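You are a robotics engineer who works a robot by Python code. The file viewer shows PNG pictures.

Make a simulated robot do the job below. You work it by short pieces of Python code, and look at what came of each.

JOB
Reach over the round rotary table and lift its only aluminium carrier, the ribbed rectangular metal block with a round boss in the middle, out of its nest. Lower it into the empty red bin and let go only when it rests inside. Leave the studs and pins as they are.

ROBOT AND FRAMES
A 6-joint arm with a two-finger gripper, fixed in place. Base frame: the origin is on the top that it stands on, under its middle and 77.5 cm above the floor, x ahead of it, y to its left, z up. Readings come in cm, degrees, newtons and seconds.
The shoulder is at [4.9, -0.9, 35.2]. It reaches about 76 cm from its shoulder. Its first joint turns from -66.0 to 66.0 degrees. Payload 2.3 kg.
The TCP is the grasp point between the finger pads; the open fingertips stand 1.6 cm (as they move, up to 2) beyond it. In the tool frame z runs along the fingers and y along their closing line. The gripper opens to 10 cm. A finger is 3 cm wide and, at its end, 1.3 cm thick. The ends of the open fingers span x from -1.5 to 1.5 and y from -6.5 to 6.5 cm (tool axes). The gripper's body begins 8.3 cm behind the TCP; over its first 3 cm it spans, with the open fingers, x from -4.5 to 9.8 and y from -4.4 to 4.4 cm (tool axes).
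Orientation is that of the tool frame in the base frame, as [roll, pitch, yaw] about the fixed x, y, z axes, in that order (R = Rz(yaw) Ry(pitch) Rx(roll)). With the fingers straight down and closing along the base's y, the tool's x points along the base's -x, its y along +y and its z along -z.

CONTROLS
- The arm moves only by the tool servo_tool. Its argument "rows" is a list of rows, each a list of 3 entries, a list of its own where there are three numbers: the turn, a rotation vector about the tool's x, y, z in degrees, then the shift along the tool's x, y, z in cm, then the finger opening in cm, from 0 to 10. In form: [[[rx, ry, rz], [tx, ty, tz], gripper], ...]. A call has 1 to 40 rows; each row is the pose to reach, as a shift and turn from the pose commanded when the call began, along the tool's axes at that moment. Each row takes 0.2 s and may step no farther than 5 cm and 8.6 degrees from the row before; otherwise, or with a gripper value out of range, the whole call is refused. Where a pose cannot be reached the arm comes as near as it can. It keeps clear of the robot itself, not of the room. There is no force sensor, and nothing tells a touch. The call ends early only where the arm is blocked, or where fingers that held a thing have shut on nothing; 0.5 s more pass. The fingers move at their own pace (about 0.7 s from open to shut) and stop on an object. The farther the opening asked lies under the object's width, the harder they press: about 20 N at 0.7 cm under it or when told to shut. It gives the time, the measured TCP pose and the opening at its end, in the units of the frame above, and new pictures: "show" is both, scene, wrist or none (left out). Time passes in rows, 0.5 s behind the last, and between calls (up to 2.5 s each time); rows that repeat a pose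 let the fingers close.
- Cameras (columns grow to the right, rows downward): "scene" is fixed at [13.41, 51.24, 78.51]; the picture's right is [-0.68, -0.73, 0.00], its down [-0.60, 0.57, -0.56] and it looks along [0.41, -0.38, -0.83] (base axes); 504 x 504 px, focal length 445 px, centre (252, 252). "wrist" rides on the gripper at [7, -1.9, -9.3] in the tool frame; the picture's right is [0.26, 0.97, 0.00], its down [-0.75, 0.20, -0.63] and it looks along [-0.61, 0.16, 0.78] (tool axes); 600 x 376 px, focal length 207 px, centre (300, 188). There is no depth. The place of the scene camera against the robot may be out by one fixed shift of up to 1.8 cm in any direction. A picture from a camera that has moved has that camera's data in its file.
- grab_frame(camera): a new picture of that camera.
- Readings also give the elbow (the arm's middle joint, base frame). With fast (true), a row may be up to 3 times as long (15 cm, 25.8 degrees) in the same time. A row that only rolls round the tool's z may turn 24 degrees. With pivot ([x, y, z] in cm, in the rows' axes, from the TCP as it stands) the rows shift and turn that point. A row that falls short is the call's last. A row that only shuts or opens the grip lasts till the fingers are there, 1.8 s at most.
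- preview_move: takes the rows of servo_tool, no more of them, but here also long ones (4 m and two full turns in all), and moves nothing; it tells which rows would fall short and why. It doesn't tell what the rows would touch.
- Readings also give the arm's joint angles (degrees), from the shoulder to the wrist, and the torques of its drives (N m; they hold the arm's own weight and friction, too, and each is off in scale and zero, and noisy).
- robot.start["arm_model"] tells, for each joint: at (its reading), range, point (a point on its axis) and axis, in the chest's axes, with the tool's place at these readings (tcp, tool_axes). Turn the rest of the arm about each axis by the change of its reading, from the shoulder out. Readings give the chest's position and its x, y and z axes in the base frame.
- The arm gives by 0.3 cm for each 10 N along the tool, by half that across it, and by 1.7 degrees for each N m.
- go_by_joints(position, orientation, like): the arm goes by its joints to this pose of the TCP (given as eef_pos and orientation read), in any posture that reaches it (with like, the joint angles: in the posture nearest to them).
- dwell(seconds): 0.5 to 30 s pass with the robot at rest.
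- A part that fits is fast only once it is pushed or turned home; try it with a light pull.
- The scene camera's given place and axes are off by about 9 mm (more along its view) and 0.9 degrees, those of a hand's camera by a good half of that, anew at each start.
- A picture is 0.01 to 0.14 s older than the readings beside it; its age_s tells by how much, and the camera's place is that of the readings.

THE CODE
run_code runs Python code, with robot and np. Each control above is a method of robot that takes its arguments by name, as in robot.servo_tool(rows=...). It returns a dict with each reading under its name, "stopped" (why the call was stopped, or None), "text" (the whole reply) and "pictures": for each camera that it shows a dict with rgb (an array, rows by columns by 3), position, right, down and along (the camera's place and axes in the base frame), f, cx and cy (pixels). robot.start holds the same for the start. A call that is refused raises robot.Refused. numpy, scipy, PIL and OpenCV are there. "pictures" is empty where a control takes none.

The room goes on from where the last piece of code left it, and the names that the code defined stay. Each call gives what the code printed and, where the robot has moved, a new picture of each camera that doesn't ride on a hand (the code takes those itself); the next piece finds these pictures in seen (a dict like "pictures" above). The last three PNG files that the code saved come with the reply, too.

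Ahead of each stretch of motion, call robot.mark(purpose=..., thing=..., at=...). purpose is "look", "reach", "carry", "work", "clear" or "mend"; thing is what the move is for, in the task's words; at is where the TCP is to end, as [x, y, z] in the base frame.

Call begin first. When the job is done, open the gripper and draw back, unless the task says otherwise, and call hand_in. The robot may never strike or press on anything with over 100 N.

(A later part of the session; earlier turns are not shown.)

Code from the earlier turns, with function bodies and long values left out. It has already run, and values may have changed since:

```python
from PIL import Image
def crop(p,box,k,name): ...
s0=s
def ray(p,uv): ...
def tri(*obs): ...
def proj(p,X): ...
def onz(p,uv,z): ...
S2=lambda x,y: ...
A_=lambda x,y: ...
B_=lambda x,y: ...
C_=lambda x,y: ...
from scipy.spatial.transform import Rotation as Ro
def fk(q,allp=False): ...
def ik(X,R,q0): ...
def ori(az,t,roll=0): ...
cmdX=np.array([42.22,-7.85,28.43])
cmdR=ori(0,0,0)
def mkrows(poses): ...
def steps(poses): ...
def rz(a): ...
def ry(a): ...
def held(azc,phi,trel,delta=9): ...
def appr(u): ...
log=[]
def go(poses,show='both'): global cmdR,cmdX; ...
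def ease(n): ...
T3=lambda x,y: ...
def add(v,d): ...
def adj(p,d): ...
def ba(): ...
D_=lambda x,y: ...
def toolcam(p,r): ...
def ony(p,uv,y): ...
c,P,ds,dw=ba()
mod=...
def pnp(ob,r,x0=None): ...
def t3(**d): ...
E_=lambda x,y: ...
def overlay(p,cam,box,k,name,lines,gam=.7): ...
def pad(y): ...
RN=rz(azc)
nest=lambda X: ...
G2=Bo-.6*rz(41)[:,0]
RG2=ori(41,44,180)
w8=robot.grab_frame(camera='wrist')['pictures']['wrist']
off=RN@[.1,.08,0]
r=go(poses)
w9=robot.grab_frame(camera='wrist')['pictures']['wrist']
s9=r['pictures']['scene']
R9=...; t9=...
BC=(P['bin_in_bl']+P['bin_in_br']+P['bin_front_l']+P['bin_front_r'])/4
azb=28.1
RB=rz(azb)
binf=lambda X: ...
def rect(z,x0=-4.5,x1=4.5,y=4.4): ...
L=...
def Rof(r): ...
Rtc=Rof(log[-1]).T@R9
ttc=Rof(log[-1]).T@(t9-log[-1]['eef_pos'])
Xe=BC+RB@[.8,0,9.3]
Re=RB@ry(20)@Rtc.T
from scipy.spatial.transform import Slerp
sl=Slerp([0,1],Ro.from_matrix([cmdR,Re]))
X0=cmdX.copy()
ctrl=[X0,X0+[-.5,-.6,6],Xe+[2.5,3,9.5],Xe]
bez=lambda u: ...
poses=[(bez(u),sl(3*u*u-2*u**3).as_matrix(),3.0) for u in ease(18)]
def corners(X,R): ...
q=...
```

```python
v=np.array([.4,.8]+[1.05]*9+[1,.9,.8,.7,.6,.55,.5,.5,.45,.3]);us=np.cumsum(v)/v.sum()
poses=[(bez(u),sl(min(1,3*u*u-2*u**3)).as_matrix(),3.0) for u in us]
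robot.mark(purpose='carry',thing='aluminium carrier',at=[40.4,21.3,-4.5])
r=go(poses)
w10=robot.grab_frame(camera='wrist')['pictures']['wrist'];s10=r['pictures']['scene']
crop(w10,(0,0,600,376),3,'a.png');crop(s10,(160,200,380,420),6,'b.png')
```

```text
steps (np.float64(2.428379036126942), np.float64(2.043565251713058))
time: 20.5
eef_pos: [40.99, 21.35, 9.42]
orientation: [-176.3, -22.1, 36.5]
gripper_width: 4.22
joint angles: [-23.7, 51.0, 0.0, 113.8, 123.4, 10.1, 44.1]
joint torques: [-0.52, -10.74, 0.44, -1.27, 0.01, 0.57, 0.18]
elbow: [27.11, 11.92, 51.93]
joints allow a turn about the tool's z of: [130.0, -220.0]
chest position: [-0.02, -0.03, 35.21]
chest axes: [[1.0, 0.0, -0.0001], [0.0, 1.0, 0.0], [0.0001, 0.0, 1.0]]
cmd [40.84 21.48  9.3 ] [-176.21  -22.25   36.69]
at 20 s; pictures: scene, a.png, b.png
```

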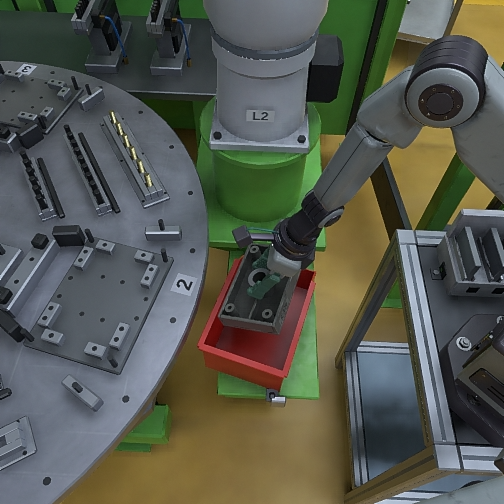

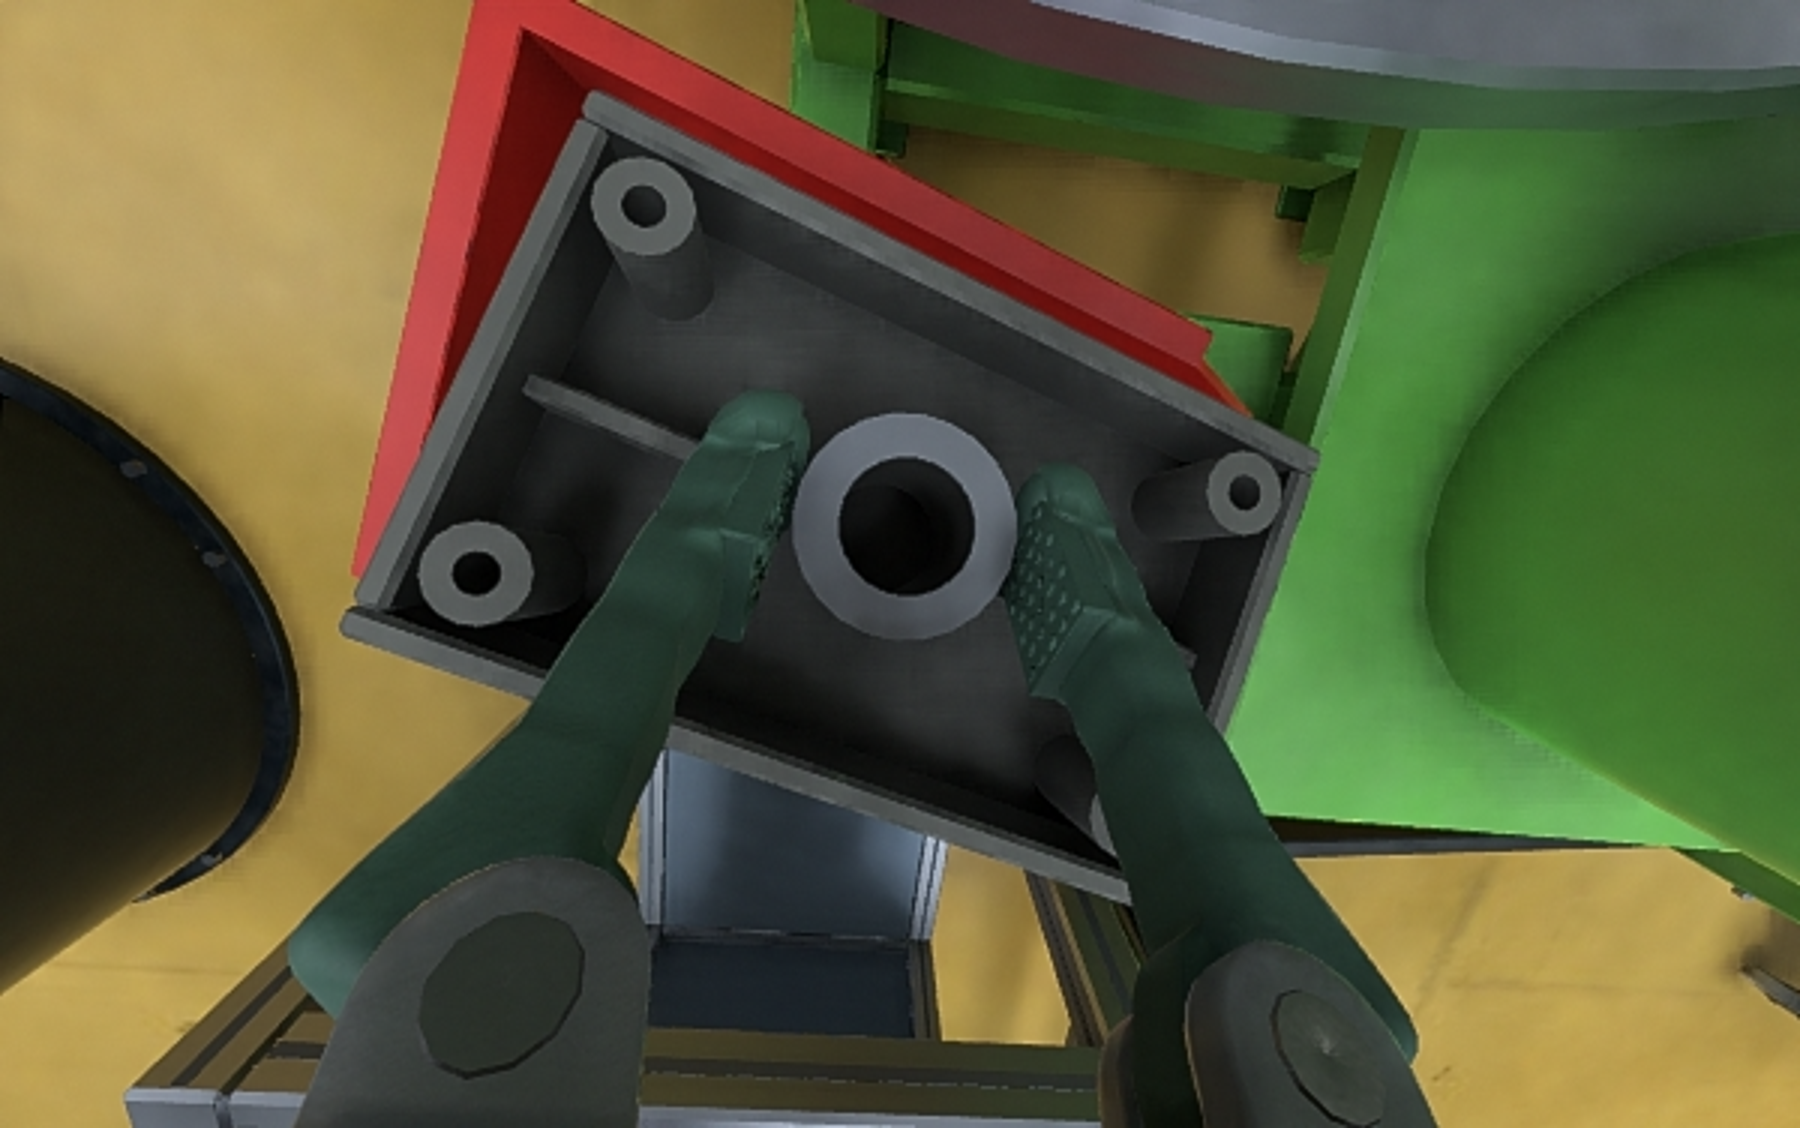

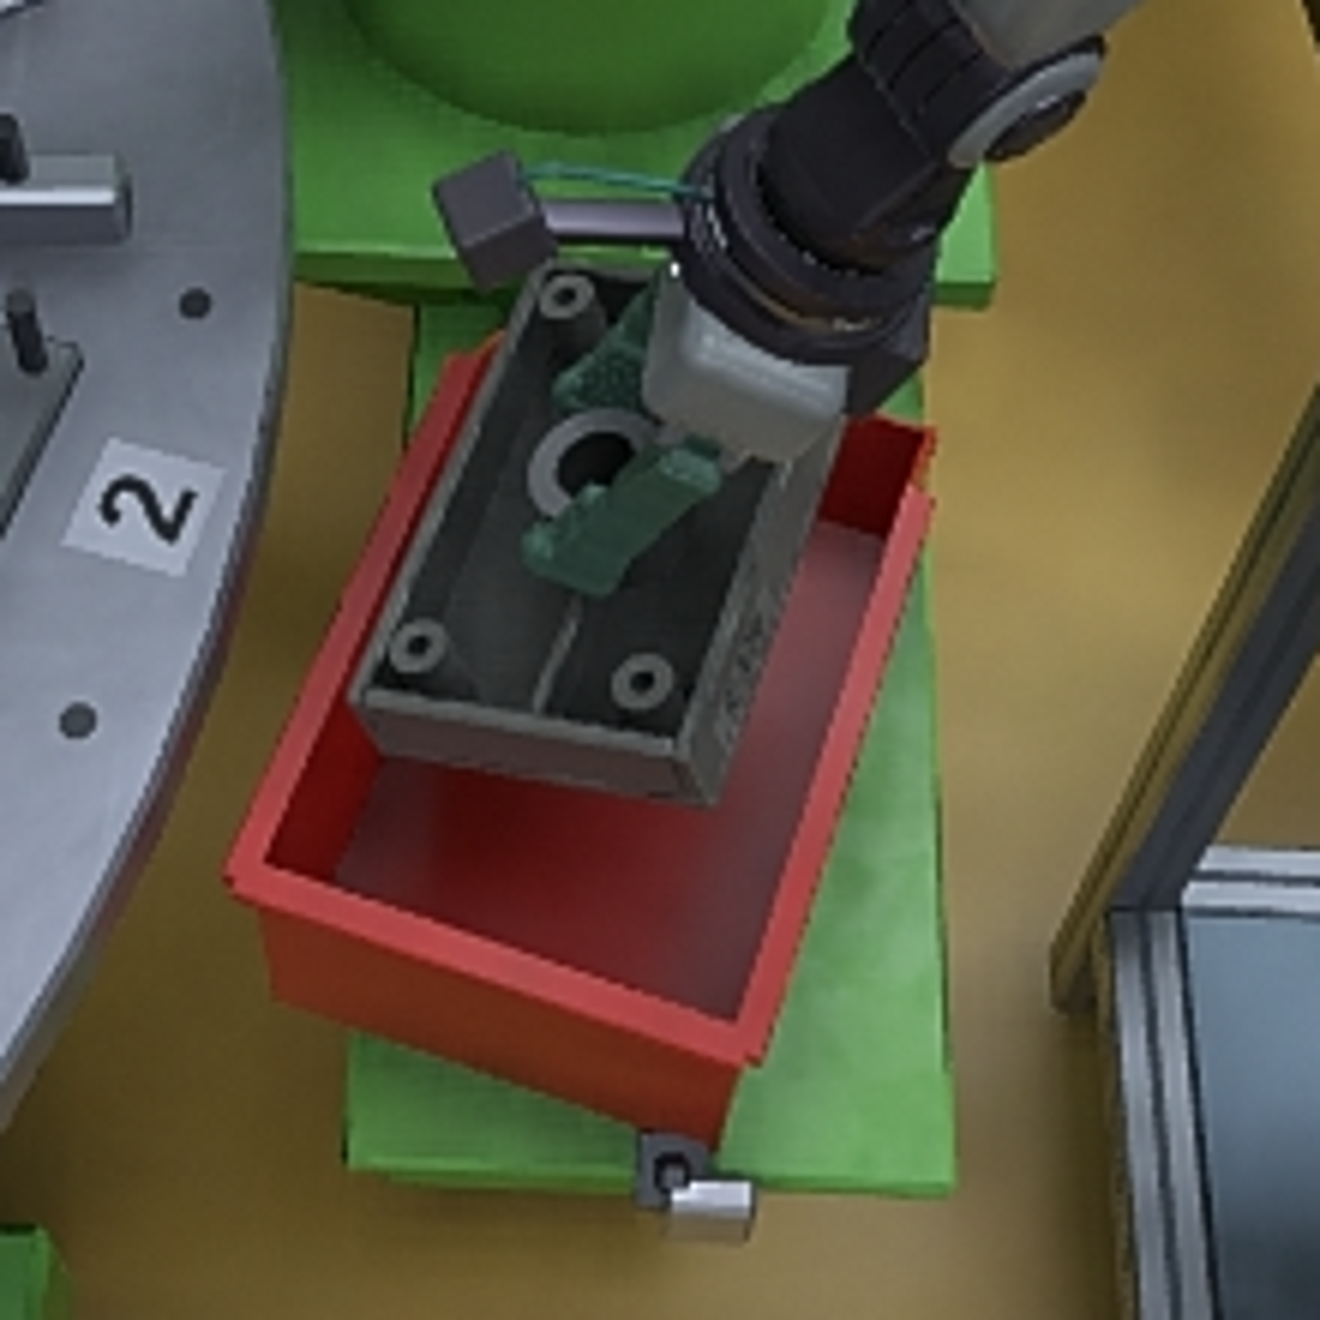

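```python
F_=lambda x,y:(160+x/6,200+y/6)
cw=adj(w10,dw)
t10,R10=pnp([(cw,t3(boss=(907,526),post_tl=(1244,493),post_bl=(643,205),post_br=(476,573),c_bl=(590,88),c_tl=(1321,453),c_br=(338,633),rib_l=(528,383)))],log[-1])
print(binf(onz(cw,T3(522,27),2.05)),binf(onz(cw,T3(1203,361),2.05)))
for k,uv in dict(post_bl=(417,645),post_br=(641,682),post_tl=(566,297)).items(): print(k,proj(c['s'],t10+R10@mod[k])-F_(*uv))
Rtc=Rof(log[-1]).T@R10; ttc=Rof(log[-1]).T@(t10-log[-1]['eef_pos'])
print(np.array([binf(x) for x in corners(np.array(log[-1]['eef_pos']),Rof(log[-1]))]))
Ct=ttc+Rtc@[0,0,-1.1];print('pivot in tool',Ct)
FL=-8.9
def place(phi,psi,ue,dz=0):
    # carrier tilted phi about its far bottom edge; turned psi in the pads
    Rc=RB@ry(phi);C=BC+RB@[ue,0,FL+dz]+Rc@[-5.4,0,3.1]
    R=Rc@Rtc.T@ry(-psi)
    return C-R@Ct,R,3.0
q=log[-1]['joint angles']
for phi,psi,ue,dz in [(20,0,5.2,d) for d in (10,6,3,0)]+[(20*(1-u),27*u,5.2+.3*u,0) for u in (.25,.5,.75,1)]:
    X,R,g=place(phi,psi,ue,dz);q,e=ik(X,R,q)
    print(binf(X),Ro.from_matrix(R).as_euler('xyz',degrees=True),q,round(e,2),'box',binf(X+R@[-4.5,1.5,-8.3]),binf(X+R@[-4.5,1.5,-11.3]),'cam',binf(X+R@[9.8,-3.5,-8.3]))
```

```text
boss top [41.3  21.57  9.08] rpy [ 0.16 19.07 27.9 ] rms 0.33 | boss in tool [0.23 0.04 0.46] up in tool [ 0.65  0.   -0.76] | tcp in carrier [-0.47 -0.05  0.2 ]
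  lower tip ball in carrier [-0.68  2.04 -1.24]
  lower tip ball in carrier [ 0.09 -2.09 -1.23]
  bottom corners [[40.7, 30.8, 3.4], [48.5, 15.9, 3.3], [31.6, 26.0, 6.9], [39.5, 11.1, 6.9]]
[ 7.39 12.11  2.05] [ 7.56 -6.93  2.05]
post_bl [ 0.63 -0.34]
post_br [ 0.44 -0.79]
post_tl [ 0.49 -0.42]
[[ 5.01  8.26  3.37]
 [ 4.94 -8.54  3.32]
 [-5.19  8.3   6.9 ]
 [-5.27 -8.5   6.85]
 [ 6.03  8.25  6.3 ]
 [ 5.95 -8.55  6.25]
 [-4.18  8.28  9.83]
 [-4.25 -8.52  9.78]]
pivot in tool [-0.49  0.03  1.29]
[ 1.19 -0.05  7.24] [-176.31  -21.16   36.76] [-23.96  55.24   0.   110.79 125.69  10.11  41.84] 0.0 box [-5.58 -3.13 13.25] [-6.62 -3.49 16.04] cam [ 6.74  3.79 18.71]
[ 1.19 -0.05  3.24] [-176.31  -21.16   36.76] [-23.96  62.63   0.   107.57 140.62  12.98  26.61] 0.0 box [-5.58 -3.13  9.25] [-6.62 -3.49 12.04] cam [ 6.74  3.79 14.71]
[ 1.19 -0.05  0.24] [-176.31  -21.16   36.76] [-23.96  68.22   0.   104.34 146.3   14.89  20.76] 0.0 box [-5.58 -3.13  6.25] [-6.62 -3.49  9.04] cam [ 6.74  3.79 11.71]
[ 1.19 -0.05 -2.76] [-176.31  -21.16   36.76] [-23.96  73.85   0.   100.41 149.53  16.32  17.41] 0.0 box [-5.58 -3.13  3.25] [-6.62 -3.49  6.04] cam [6.74 3.79 8.71]
[ 0.9  -0.02 -3.13] [-177.29  -19.36   37.45] [-24.57  74.18   0.    99.51 149.87  13.83  17.18] 0.0 box [-5.67 -3.02  3.14] [-6.62 -3.32  5.96] cam [6.76 4.09 8.1 ]
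[ 0.65  0.01 -3.53] [-178.26  -17.54   38.01] [-25.21  74.64   0.    98.41 150.4   11.25  16.88] 0.0 box [-5.72 -2.88  2.98] [-6.6  -3.13  5.84] cam [6.8  4.38 7.43]
[ 0.44  0.04 -3.97] [-179.22  -15.72   38.43] [-25.88  75.23   0.    97.1  151.12   8.59  16.52] 0.0 box [-5.74 -2.73  2.78] [-6.54 -2.91  5.67] cam [6.89 4.66 6.72]
[ 0.26  0.07 -4.43] [179.83 -13.89  38.7 ] [-26.57  75.96   0.    95.56 152.05   5.82  16.05] 0.0 box [-5.72 -2.55  2.55] [-6.43 -2.68  5.46] cam [7.01 4.92 5.97]
at 20 s; pictures: none, as the robot has not moved
```

```python
poses=[place(19.5,0,ue,dz) for ue,dz in ((5.0,11.4),(5.05,10),(5.1,8.2),(5.15,6.3),(5.2,4.5),(5.2,2.9),(5.2,1.7),(5.2,.9),(5.2,.4),(5.2,0))]
poses+=[place(19.5*(1-u),26*u,5.2+.3*u,0) for u in (.16,.32,.48,.63,.75)]
print(robot.preview_move(rows=mkrows(poses))['text'])
robot.mark(purpose='carry',thing='aluminium carrier',at=place(0,26,5.5)[0].tolist())
r=go(poses)
w11=robot.grab_frame(camera='wrist')['pictures']['wrist'];s11=r['pictures']['scene']
crop(w11,(0,0,600,376),3,'a.png');crop(s11,(160,200,380,420),6,'b.png')
```

```text
every row is in reach
steps (np.float64(1.9006577808748206), np.float64(1.2334603397510864))
time: 23.8
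eef_pos: [40.59, 21.21, -3.87]
orientation: [-179.2, -16.6, 38.3]
gripper_width: 4.22
joint angles: [-25.7, 75.2, 0.0, 97.9, 154.2, 10.2, 13.4]
joint torques: [-0.06, -10.74, 0.01, -0.3, 0.07, 0.47, 0.18]
elbow: [31.17, 14.84, 40.47]
joints allow a turn about the tool's z of: [160.0, -190.0]
chest position: [-0.02, -0.03, 35.21]
chest axes: [[1.0, 0.0, -0.0001], [0.0, 1.0, 0.0], [0.0001, 0.0, 1.0]]
cmd [40.48 21.33 -3.98] [-179.24  -16.59   38.42]
at 24 s; pictures: scene, a.png, b.png
```

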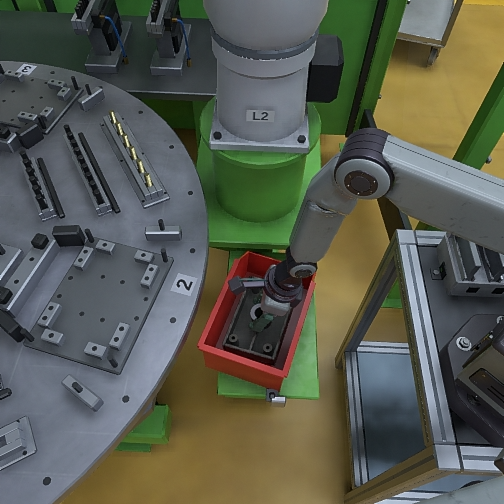

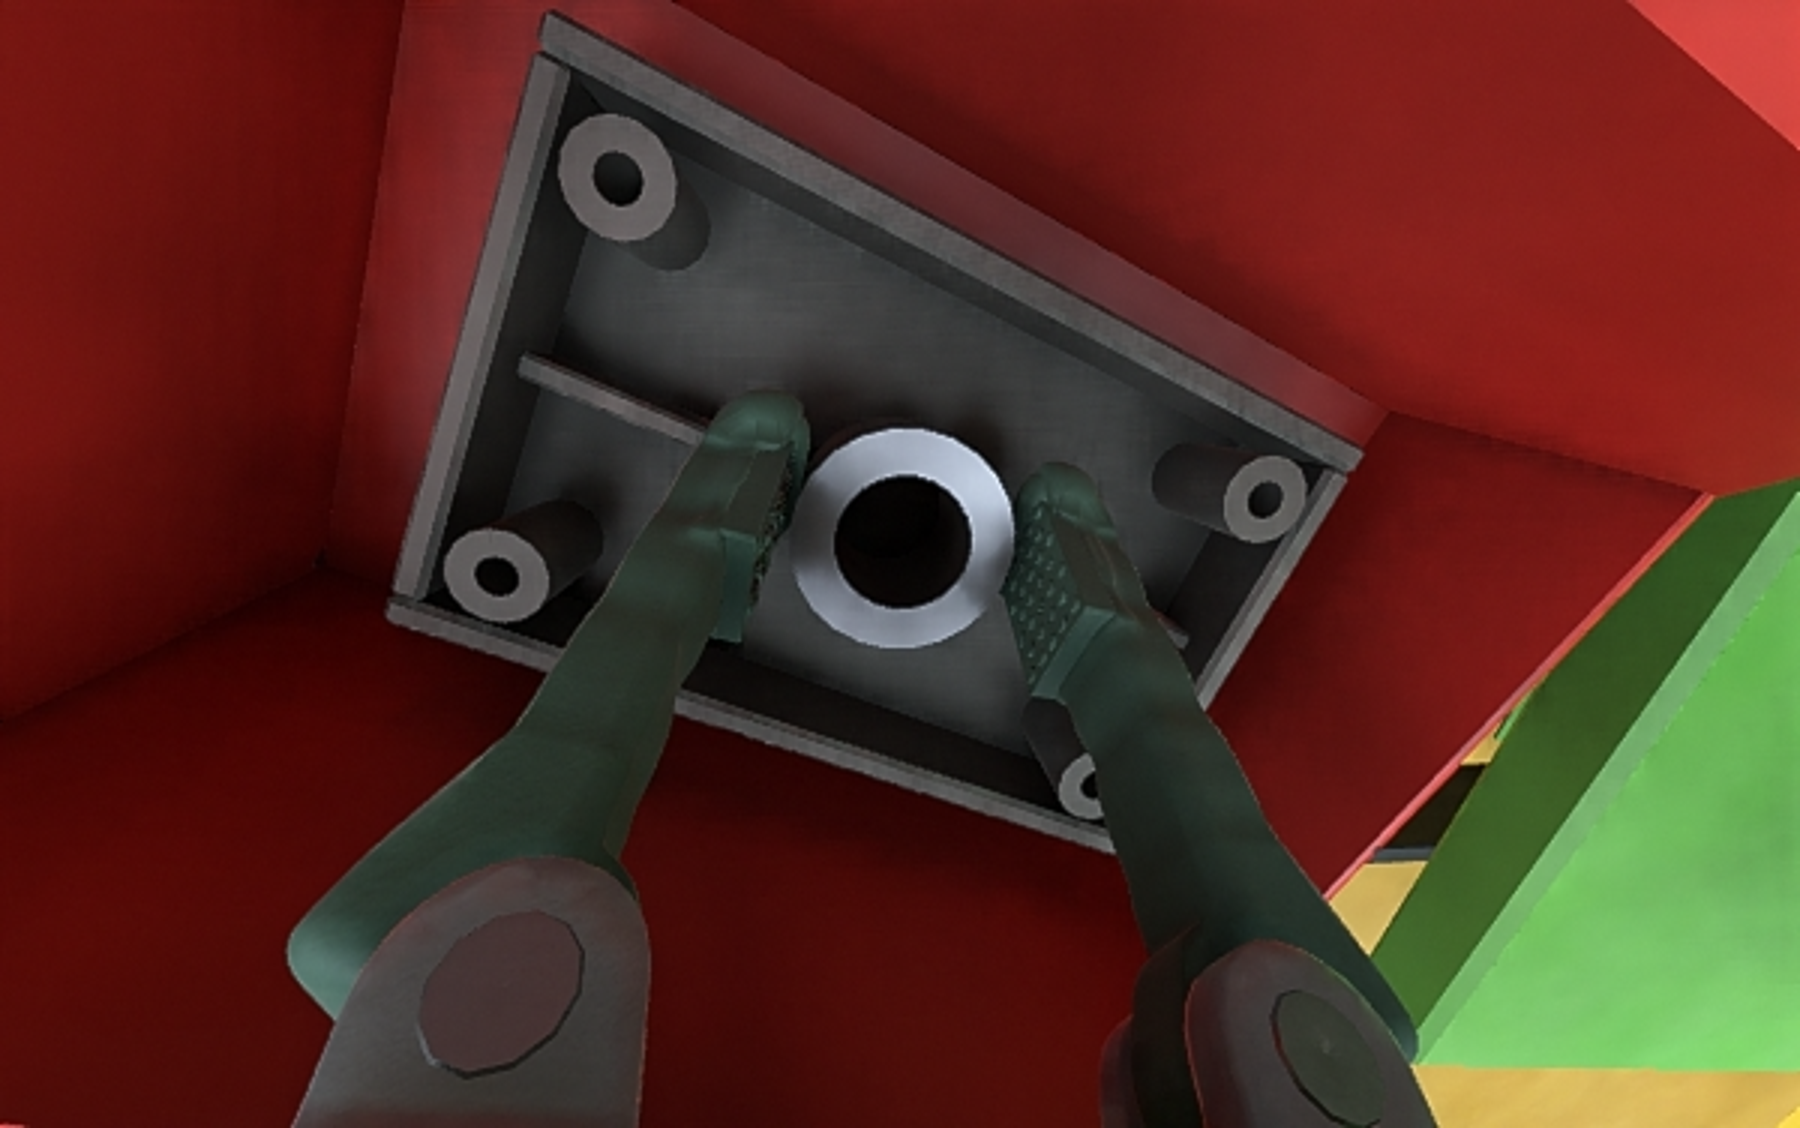

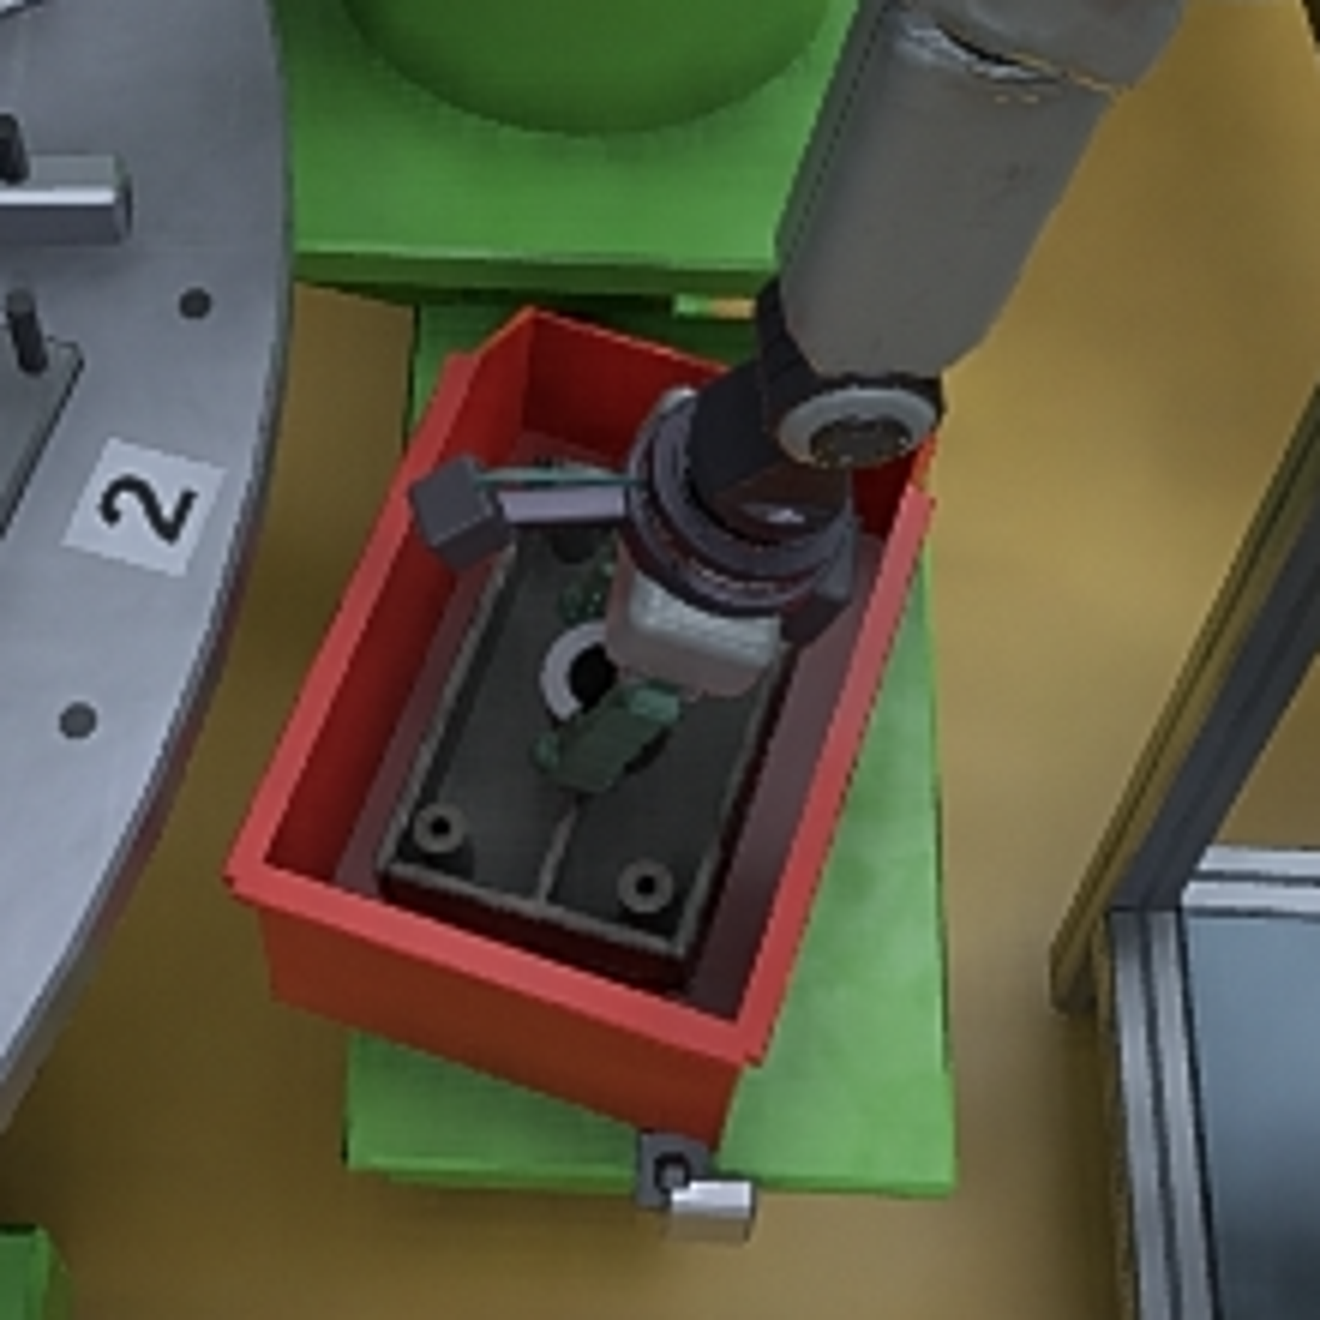

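```python
cw=adj(w11,dw)
t11,R11=pnp([(cw,t3(boss=(903,541),post_tl=(1265,499),post_bl=(618,178),post_br=(496,576),c_bl=(548,6),c_tl=(1366,451),c_br=(383,620),rib_l=(521,364)))],log[-1])
print(np.array([binf(t11+R11@[a*5.4,b*8.4,-4.2]) for a in (1,-1) for b in (1,-1)]))
for z in (-8.7,-9,-9.3): print(z,binf(onz(cw,T3(1391,411),z)),binf(onz(cw,T3(322,565),z)))
```

```text
boss top [40.63 21.38 -4.13] rpy [-0.48  7.38 28.06] rms 0.68 | boss in tool [ 0.06 -0.11  0.29] up in tool [ 0.41  0.   -0.91] | tcp in carrier [-0.15 -0.14  0.24]
  lower tip ball in carrier [-0.77  1.88 -1.18]
  lower tip ball in carrier [-0.01 -2.25 -1.17]
  bottom corners [[40.9, 31.0, -9.1], [48.9, 16.2, -8.9], [31.5, 26.0, -7.7], [39.4, 11.2, -7.5]]
[[ 5.38  8.37 -9.06]
 [ 5.38 -8.43 -8.92]
 [-5.33  8.38 -7.67]
 [-5.33 -8.42 -7.53]]
-8.7 [  7.28 -10.87  -8.7 ] [-7.16 12.07 -8.7 ]
-9 [  7.35 -11.13  -9.  ] [-7.38 12.26 -9.  ]
-9.3 [  7.42 -11.39  -9.3 ] [-7.6  12.45 -9.3 ]
at 24 s; pictures: none, as the robot has not moved
```

```python
Xa=cmdX.copy();Xb=Xa+RB@[-.25,0,-.8];sl=Slerp([0,1],Ro.from_matrix([cmdR,ori(38.6,15.3,180)]))
poses=[(Xa+(Xb-Xa)*u,sl(u).as_matrix(),3.0) for u in (.3,.6,.85,1)]
print(robot.preview_move(rows=mkrows(poses))['text'])
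robot.mark(purpose='carry',thing='aluminium carrier',at=Xb.tolist())
r=go(poses)
w12=robot.grab_frame(camera='wrist')['pictures']['wrist'];s12=r['pictures']['scene']
crop(w12,(0,0,600,376),3,'a.png');crop(s12,(160,200,380,420),6,'b.png')
```

```text
every row is in reach
steps (np.float64(0.2514458192136044), np.float64(0.4450060716211221))
time: 24.9
eef_pos: [40.32, 21.16, -4.51]
orientation: [-179.9, -15.3, 38.4]
gripper_width: 4.22
joint angles: [-26.2, 76.2, 0.0, 96.7, 157.4, 8.5, 10.6]
joint torques: [-0.35, -8.7, -0.1, 0.68, 0.05, 0.14, 0.11]
elbow: [31.14, 15.4, 39.74]
joints allow a turn about the tool's z of: [160.0, -180.0]
chest position: [-0.02, -0.03, 35.21]
chest axes: [[1.0, 0.0, 0.0], [0.0, 1.0, 0.0], [0.0, 0.0, 1.0]]
cmd [40.26 21.21 -4.78] [180.  -15.3  38.6]
at 25 s; pictures: scene, a.png, b.png
```

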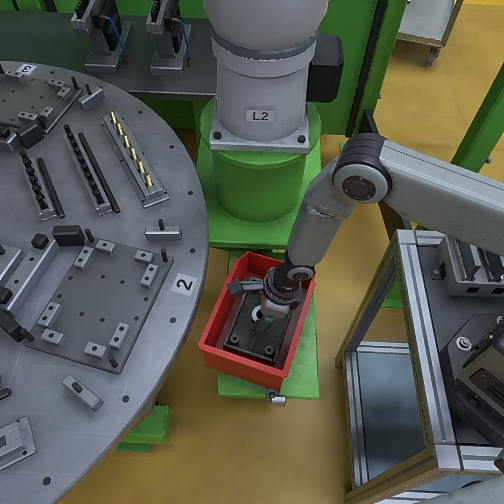

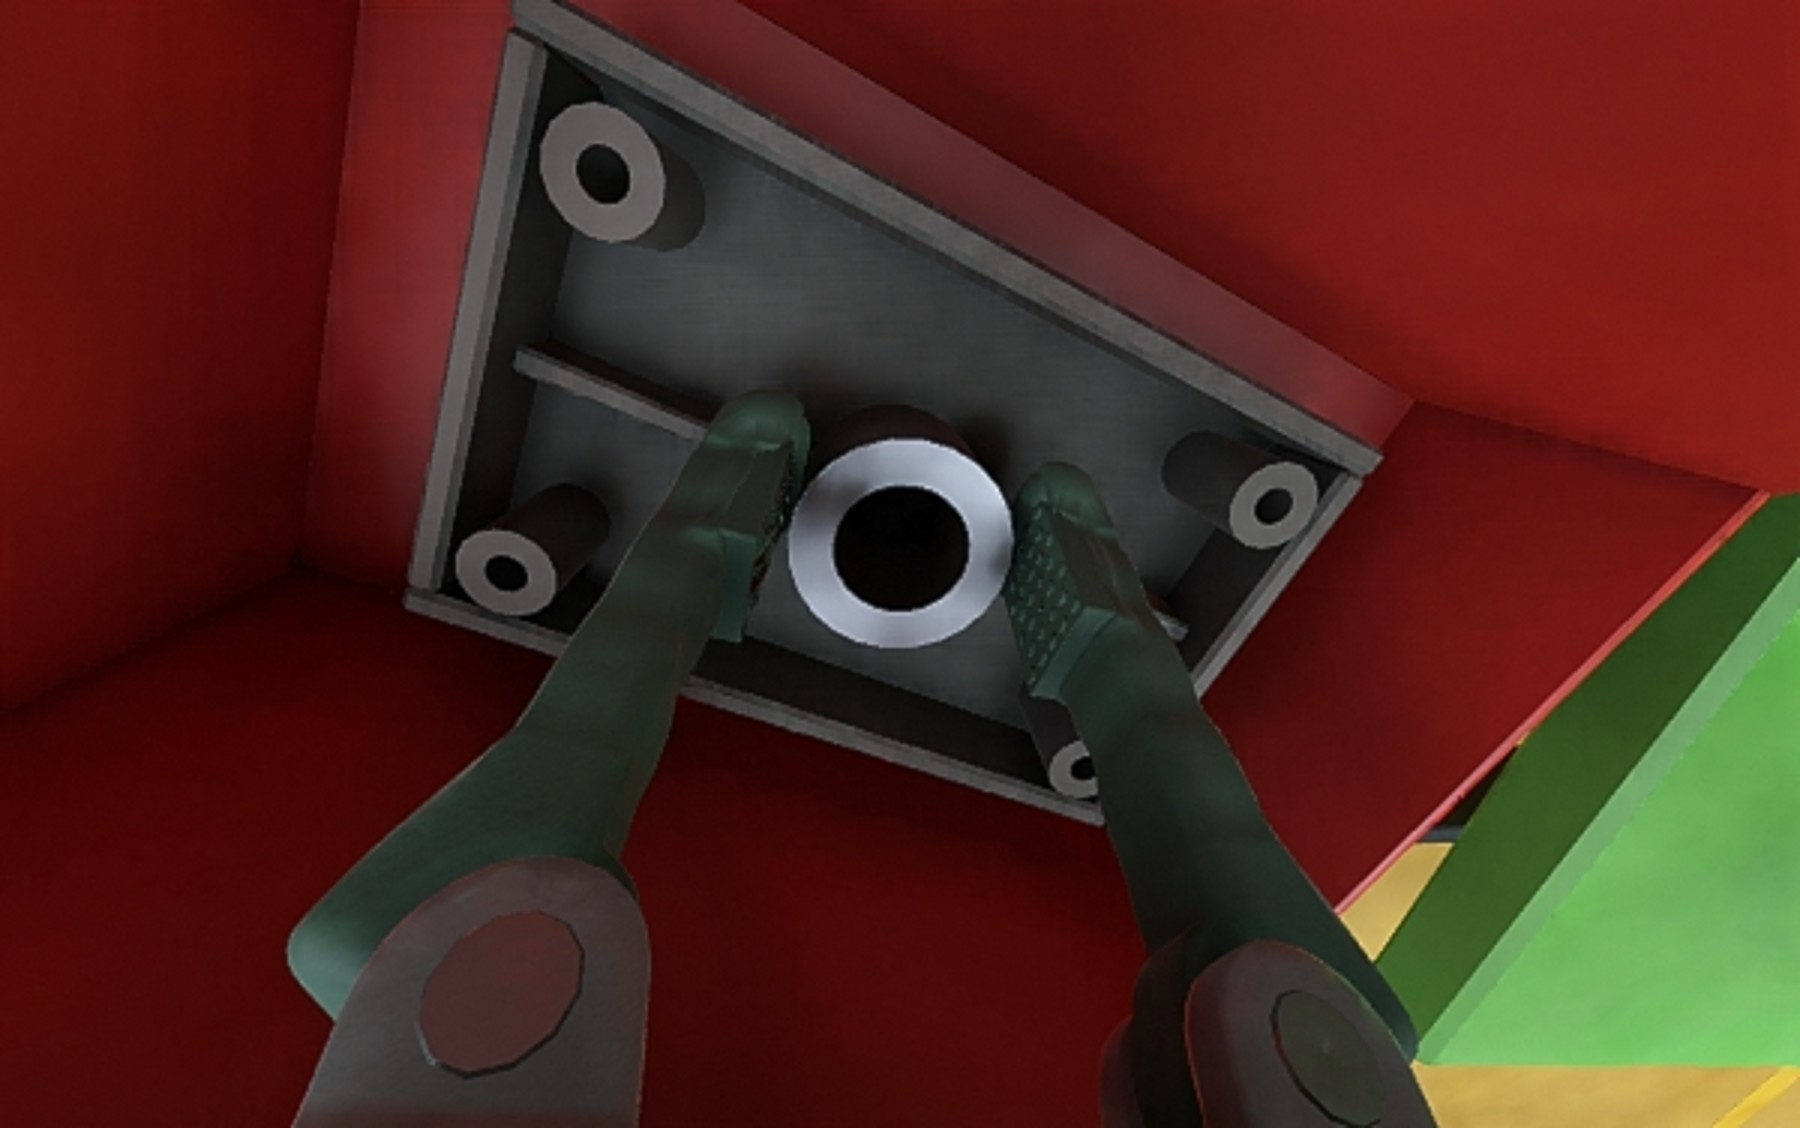

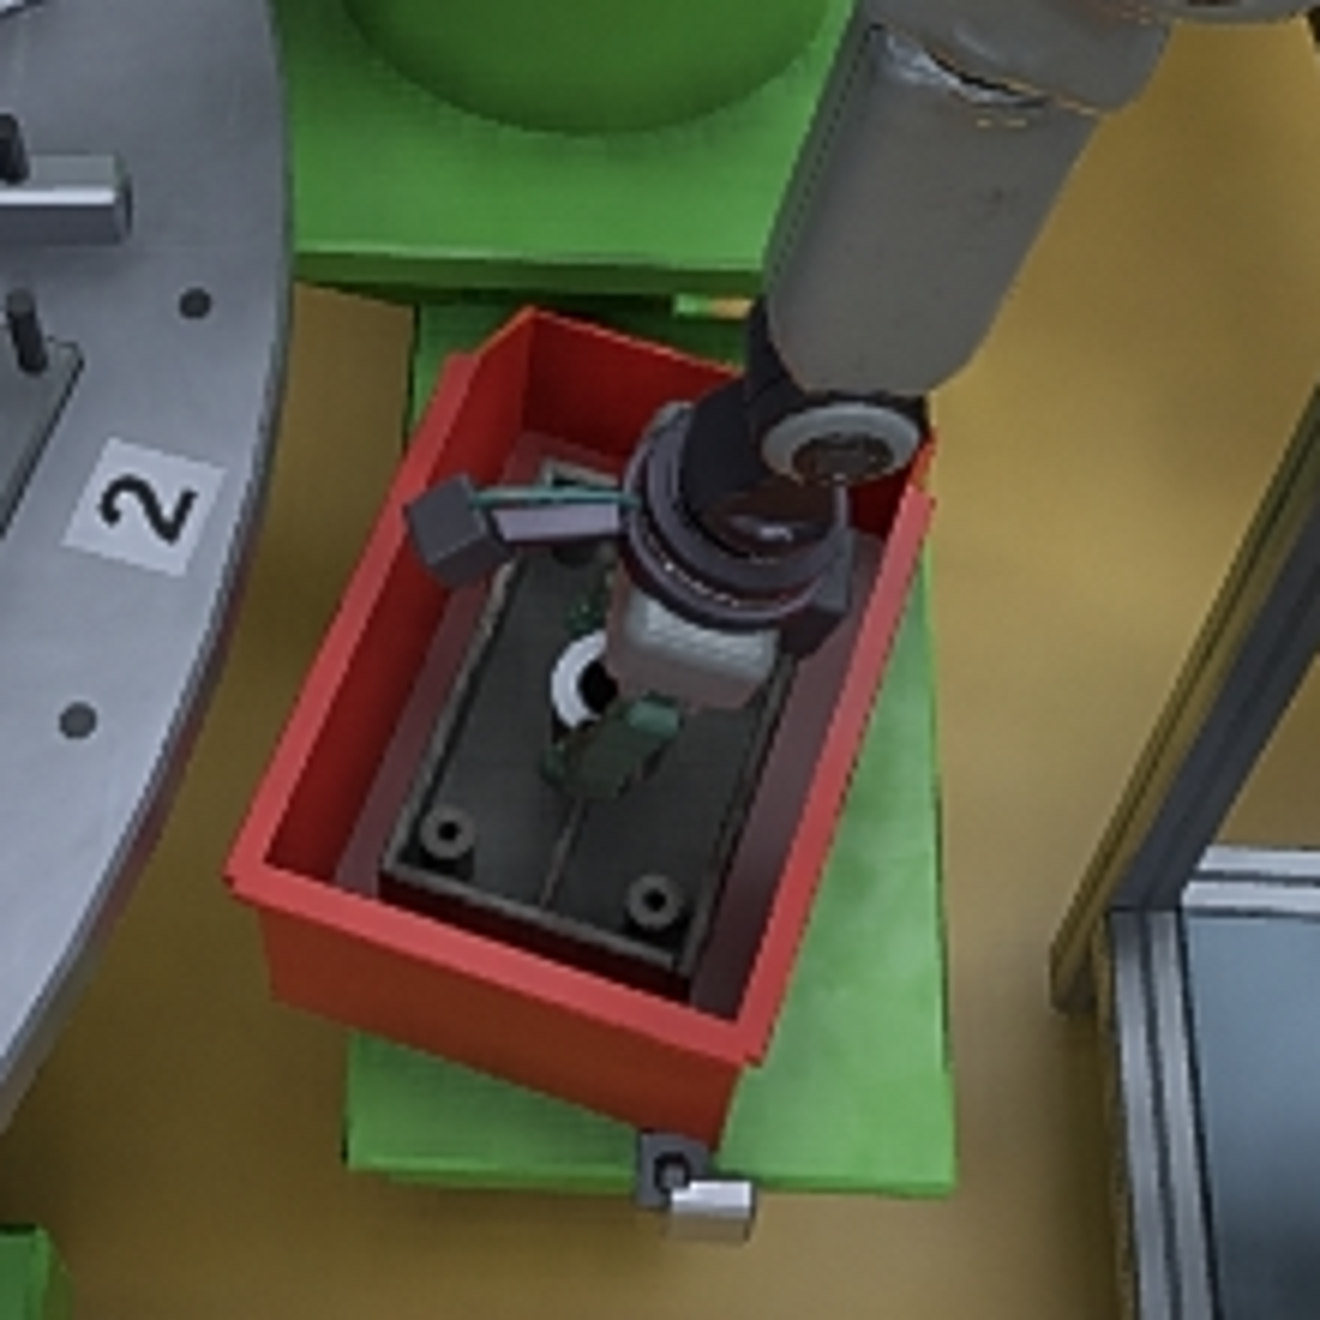

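```python
cw=adj(w12,dw)
t12,R12=pnp([(cw,t3(boss=(901,547),post_tl=(1274,505),post_bl=(603,173),post_br=(507,572),post_tr=(1079,769),c_tl=(1385,455),c_br=(401,607),rib_l=(518,360)))],log[-1])
Xa=cmdX.copy();Ra=cmdR.copy();sl=Slerp([0,1],Ro.from_matrix([Ra,ori(39,29,180)]))
poses=[(Xa,Ra,6.0)]
for u in ease(10):
    poses.append((Xa+[0,0,17*u]+RB@[.8*u,0,0],sl(min(1,u**1.2)).as_matrix(),6+min(2,4*u)))
q=log[-1]['joint angles']
for X,R,g in poses:
    q,e=ik(X,R,q);print(X,q,round(e,2),binf(X+R@[-4.5,1.5,-8.3]))
print(robot.preview_move(rows=mkrows(poses))['text'])
```

```text
boss top [40.24 21.14 -4.94] rpy [-0.41  0.88 28.12] rms 0.89 | boss in tool [-0.18 -0.03  0.39] up in tool [ 0.28 -0.01 -0.96] | tcp in carrier [ 0.07 -0.02  0.43]
  lower tip ball in carrier [-0.73  1.97 -0.94]
  lower tip ball in carrier [ 0.02 -2.16 -0.96]
  bottom corners [[41.0, 31.0, -9.3], [48.9, 16.2, -9.2], [31.5, 25.9, -9.1], [39.4, 11.1, -9.0]]
[40.26 21.21 -4.78] [-26.29  76.59   0.    96.48 158.02   8.65   9.87] 0.0 [-5.99 -2.63  2.04]
[40.29 21.23 -3.98] [-26.25  75.11   0.    97.86 158.1    8.91   9.75] 0.0 [-5.99 -2.64  2.8 ]
[40.36 21.27 -2.28] [-26.14  72.01   0.   100.86 158.63   9.83   9.1 ] 0.0 [-6.03 -2.66  4.38]
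[40.45 21.31 -0.28] [-25.97  68.38   0.   104.26 159.04  11.02   8.51] 0.0 [-6.09 -2.7   6.22]
[40.53 21.36  1.72] [-25.79  64.79   0.   107.48 159.13  12.21   8.24] 0.0 [-6.17 -2.74  8.03]
[40.61 21.4   3.72] [-25.6   61.21   0.   110.49 158.9   13.31   8.28] 0.0 [-6.24 -2.77  9.83]
[40.7  21.45  5.72] [-25.39  57.64   0.   113.28 158.41  14.3    8.59] 0.0 [-6.32 -2.81 11.61]
[40.78 21.49  7.72] [-25.17  54.08   0.   115.85 157.66  15.17   9.15] 0.0 [-6.4  -2.85 13.37]
[40.86 21.53  9.72] [-24.94  50.53   0.   118.19 156.68  15.9    9.97] 0.0 [-6.48 -2.89 15.13]
[40.93 21.57 11.42] [-24.73  47.53   0.   120.   155.66  16.41  10.86] 0.0 [-6.55 -2.93 16.61]
[40.97 21.59 12.22] [-24.63  46.11   0.   120.8  155.12  16.61  11.34] 0.0 [-6.57 -2.94 17.3 ]
every row is in reach
at 25 s; pictures: scene
```

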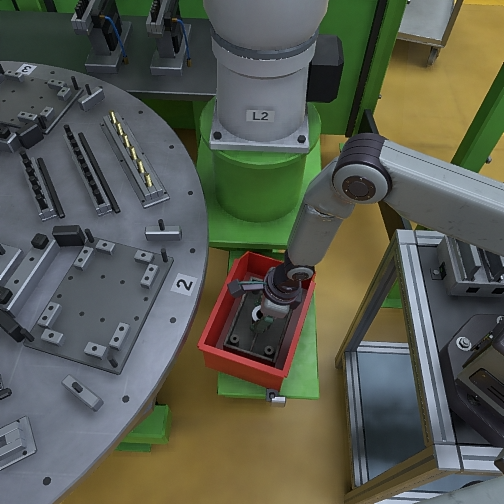

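```python
poses=[(Xa,Ra,6.0)]+[(Xa+[0,0,20*u]+RB@[.8*u,0,0],sl(min(1,u**1.1)).as_matrix(),min(10,6+6*u)) for u in ease(9)]
robot.mark(purpose='clear',thing='aluminium carrier',at=poses[-1][0].tolist())
r=go(poses)
w13=robot.grab_frame(camera='wrist')['pictures']['wrist'];s13=robot.grab_frame(camera='scene')['pictures']['scene']
crop(w13,(0,0,600,376),3,'a.png')
Image.fromarray(np.hstack([s0['rgb'],s13['rgb']])).resize((2016,1008),Image.LANCZOS).save('b.png')
```

```text
steps (np.float64(2.6687991473486528), np.float64(1.957255100198406))
time: 27.6
eef_pos: [41.08, 21.63, 15.18]
orientation: [179.8, -28.9, 38.8]
gripper_width: 9.97
joint angles: [-24.9, 40.5, 0.0, 121.3, 146.9, 11.9, 20.2]
joint torques: [-0.12, -7.1, 0.18, -1.3, -0.01, 0.42, 0.2]
elbow: [23.62, 11.09, 55.91]
joints allow a turn about the tool's z of: [150.0, -190.0]
chest position: [-0.02, -0.03, 35.21]
chest axes: [[1.0, 0.0, 0.0], [0.0, 1.0, 0.0], [0.0, 0.0, 1.0]]
cmd [40.97 21.59 15.22] [180. -29.  39.]
at 28 s; pictures: scene, a.png
```

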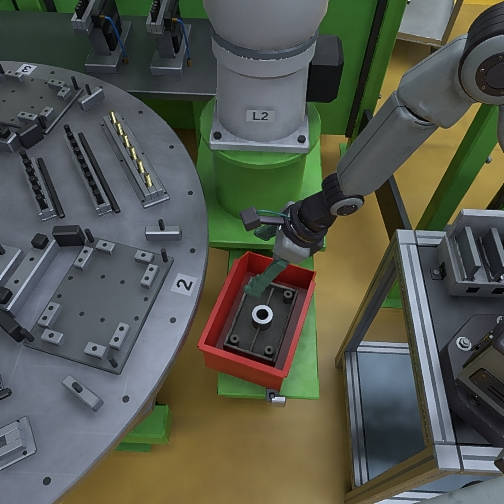

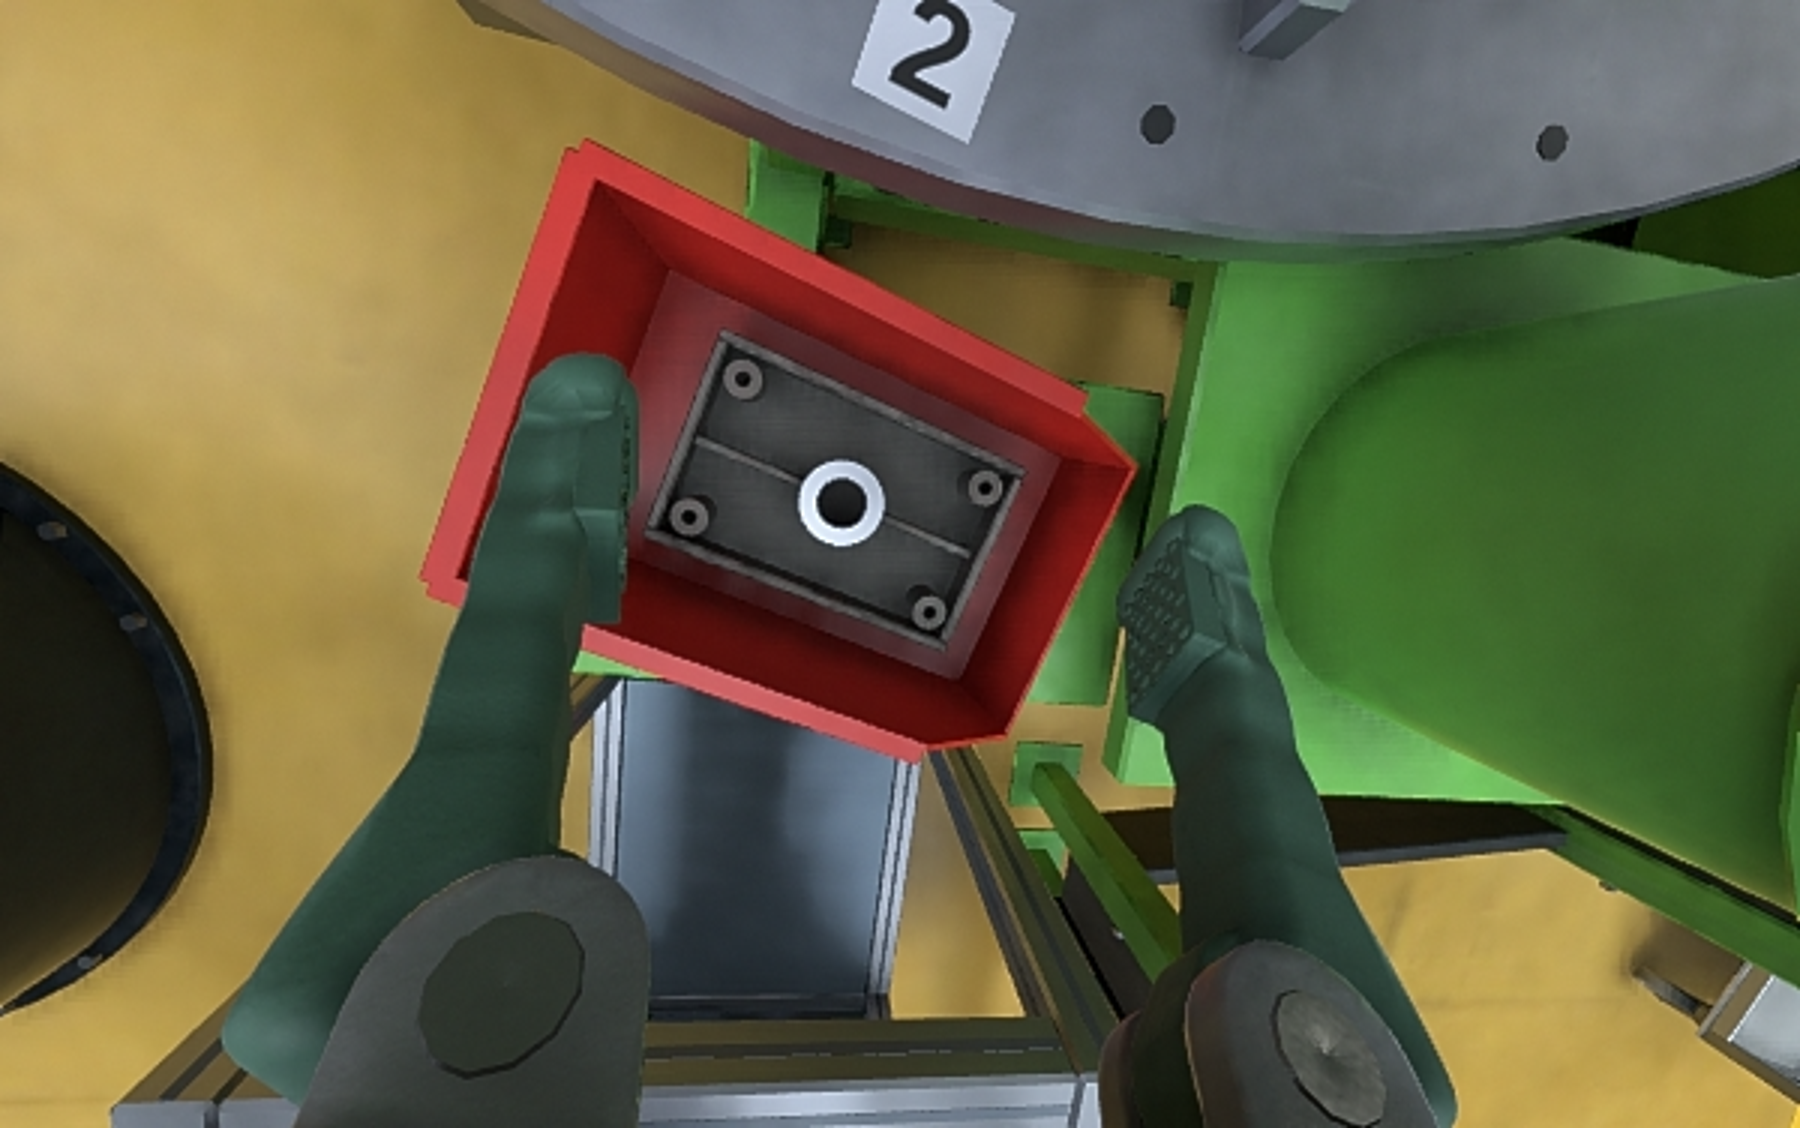

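Request:
hand_in()

```text
Handed in.
```

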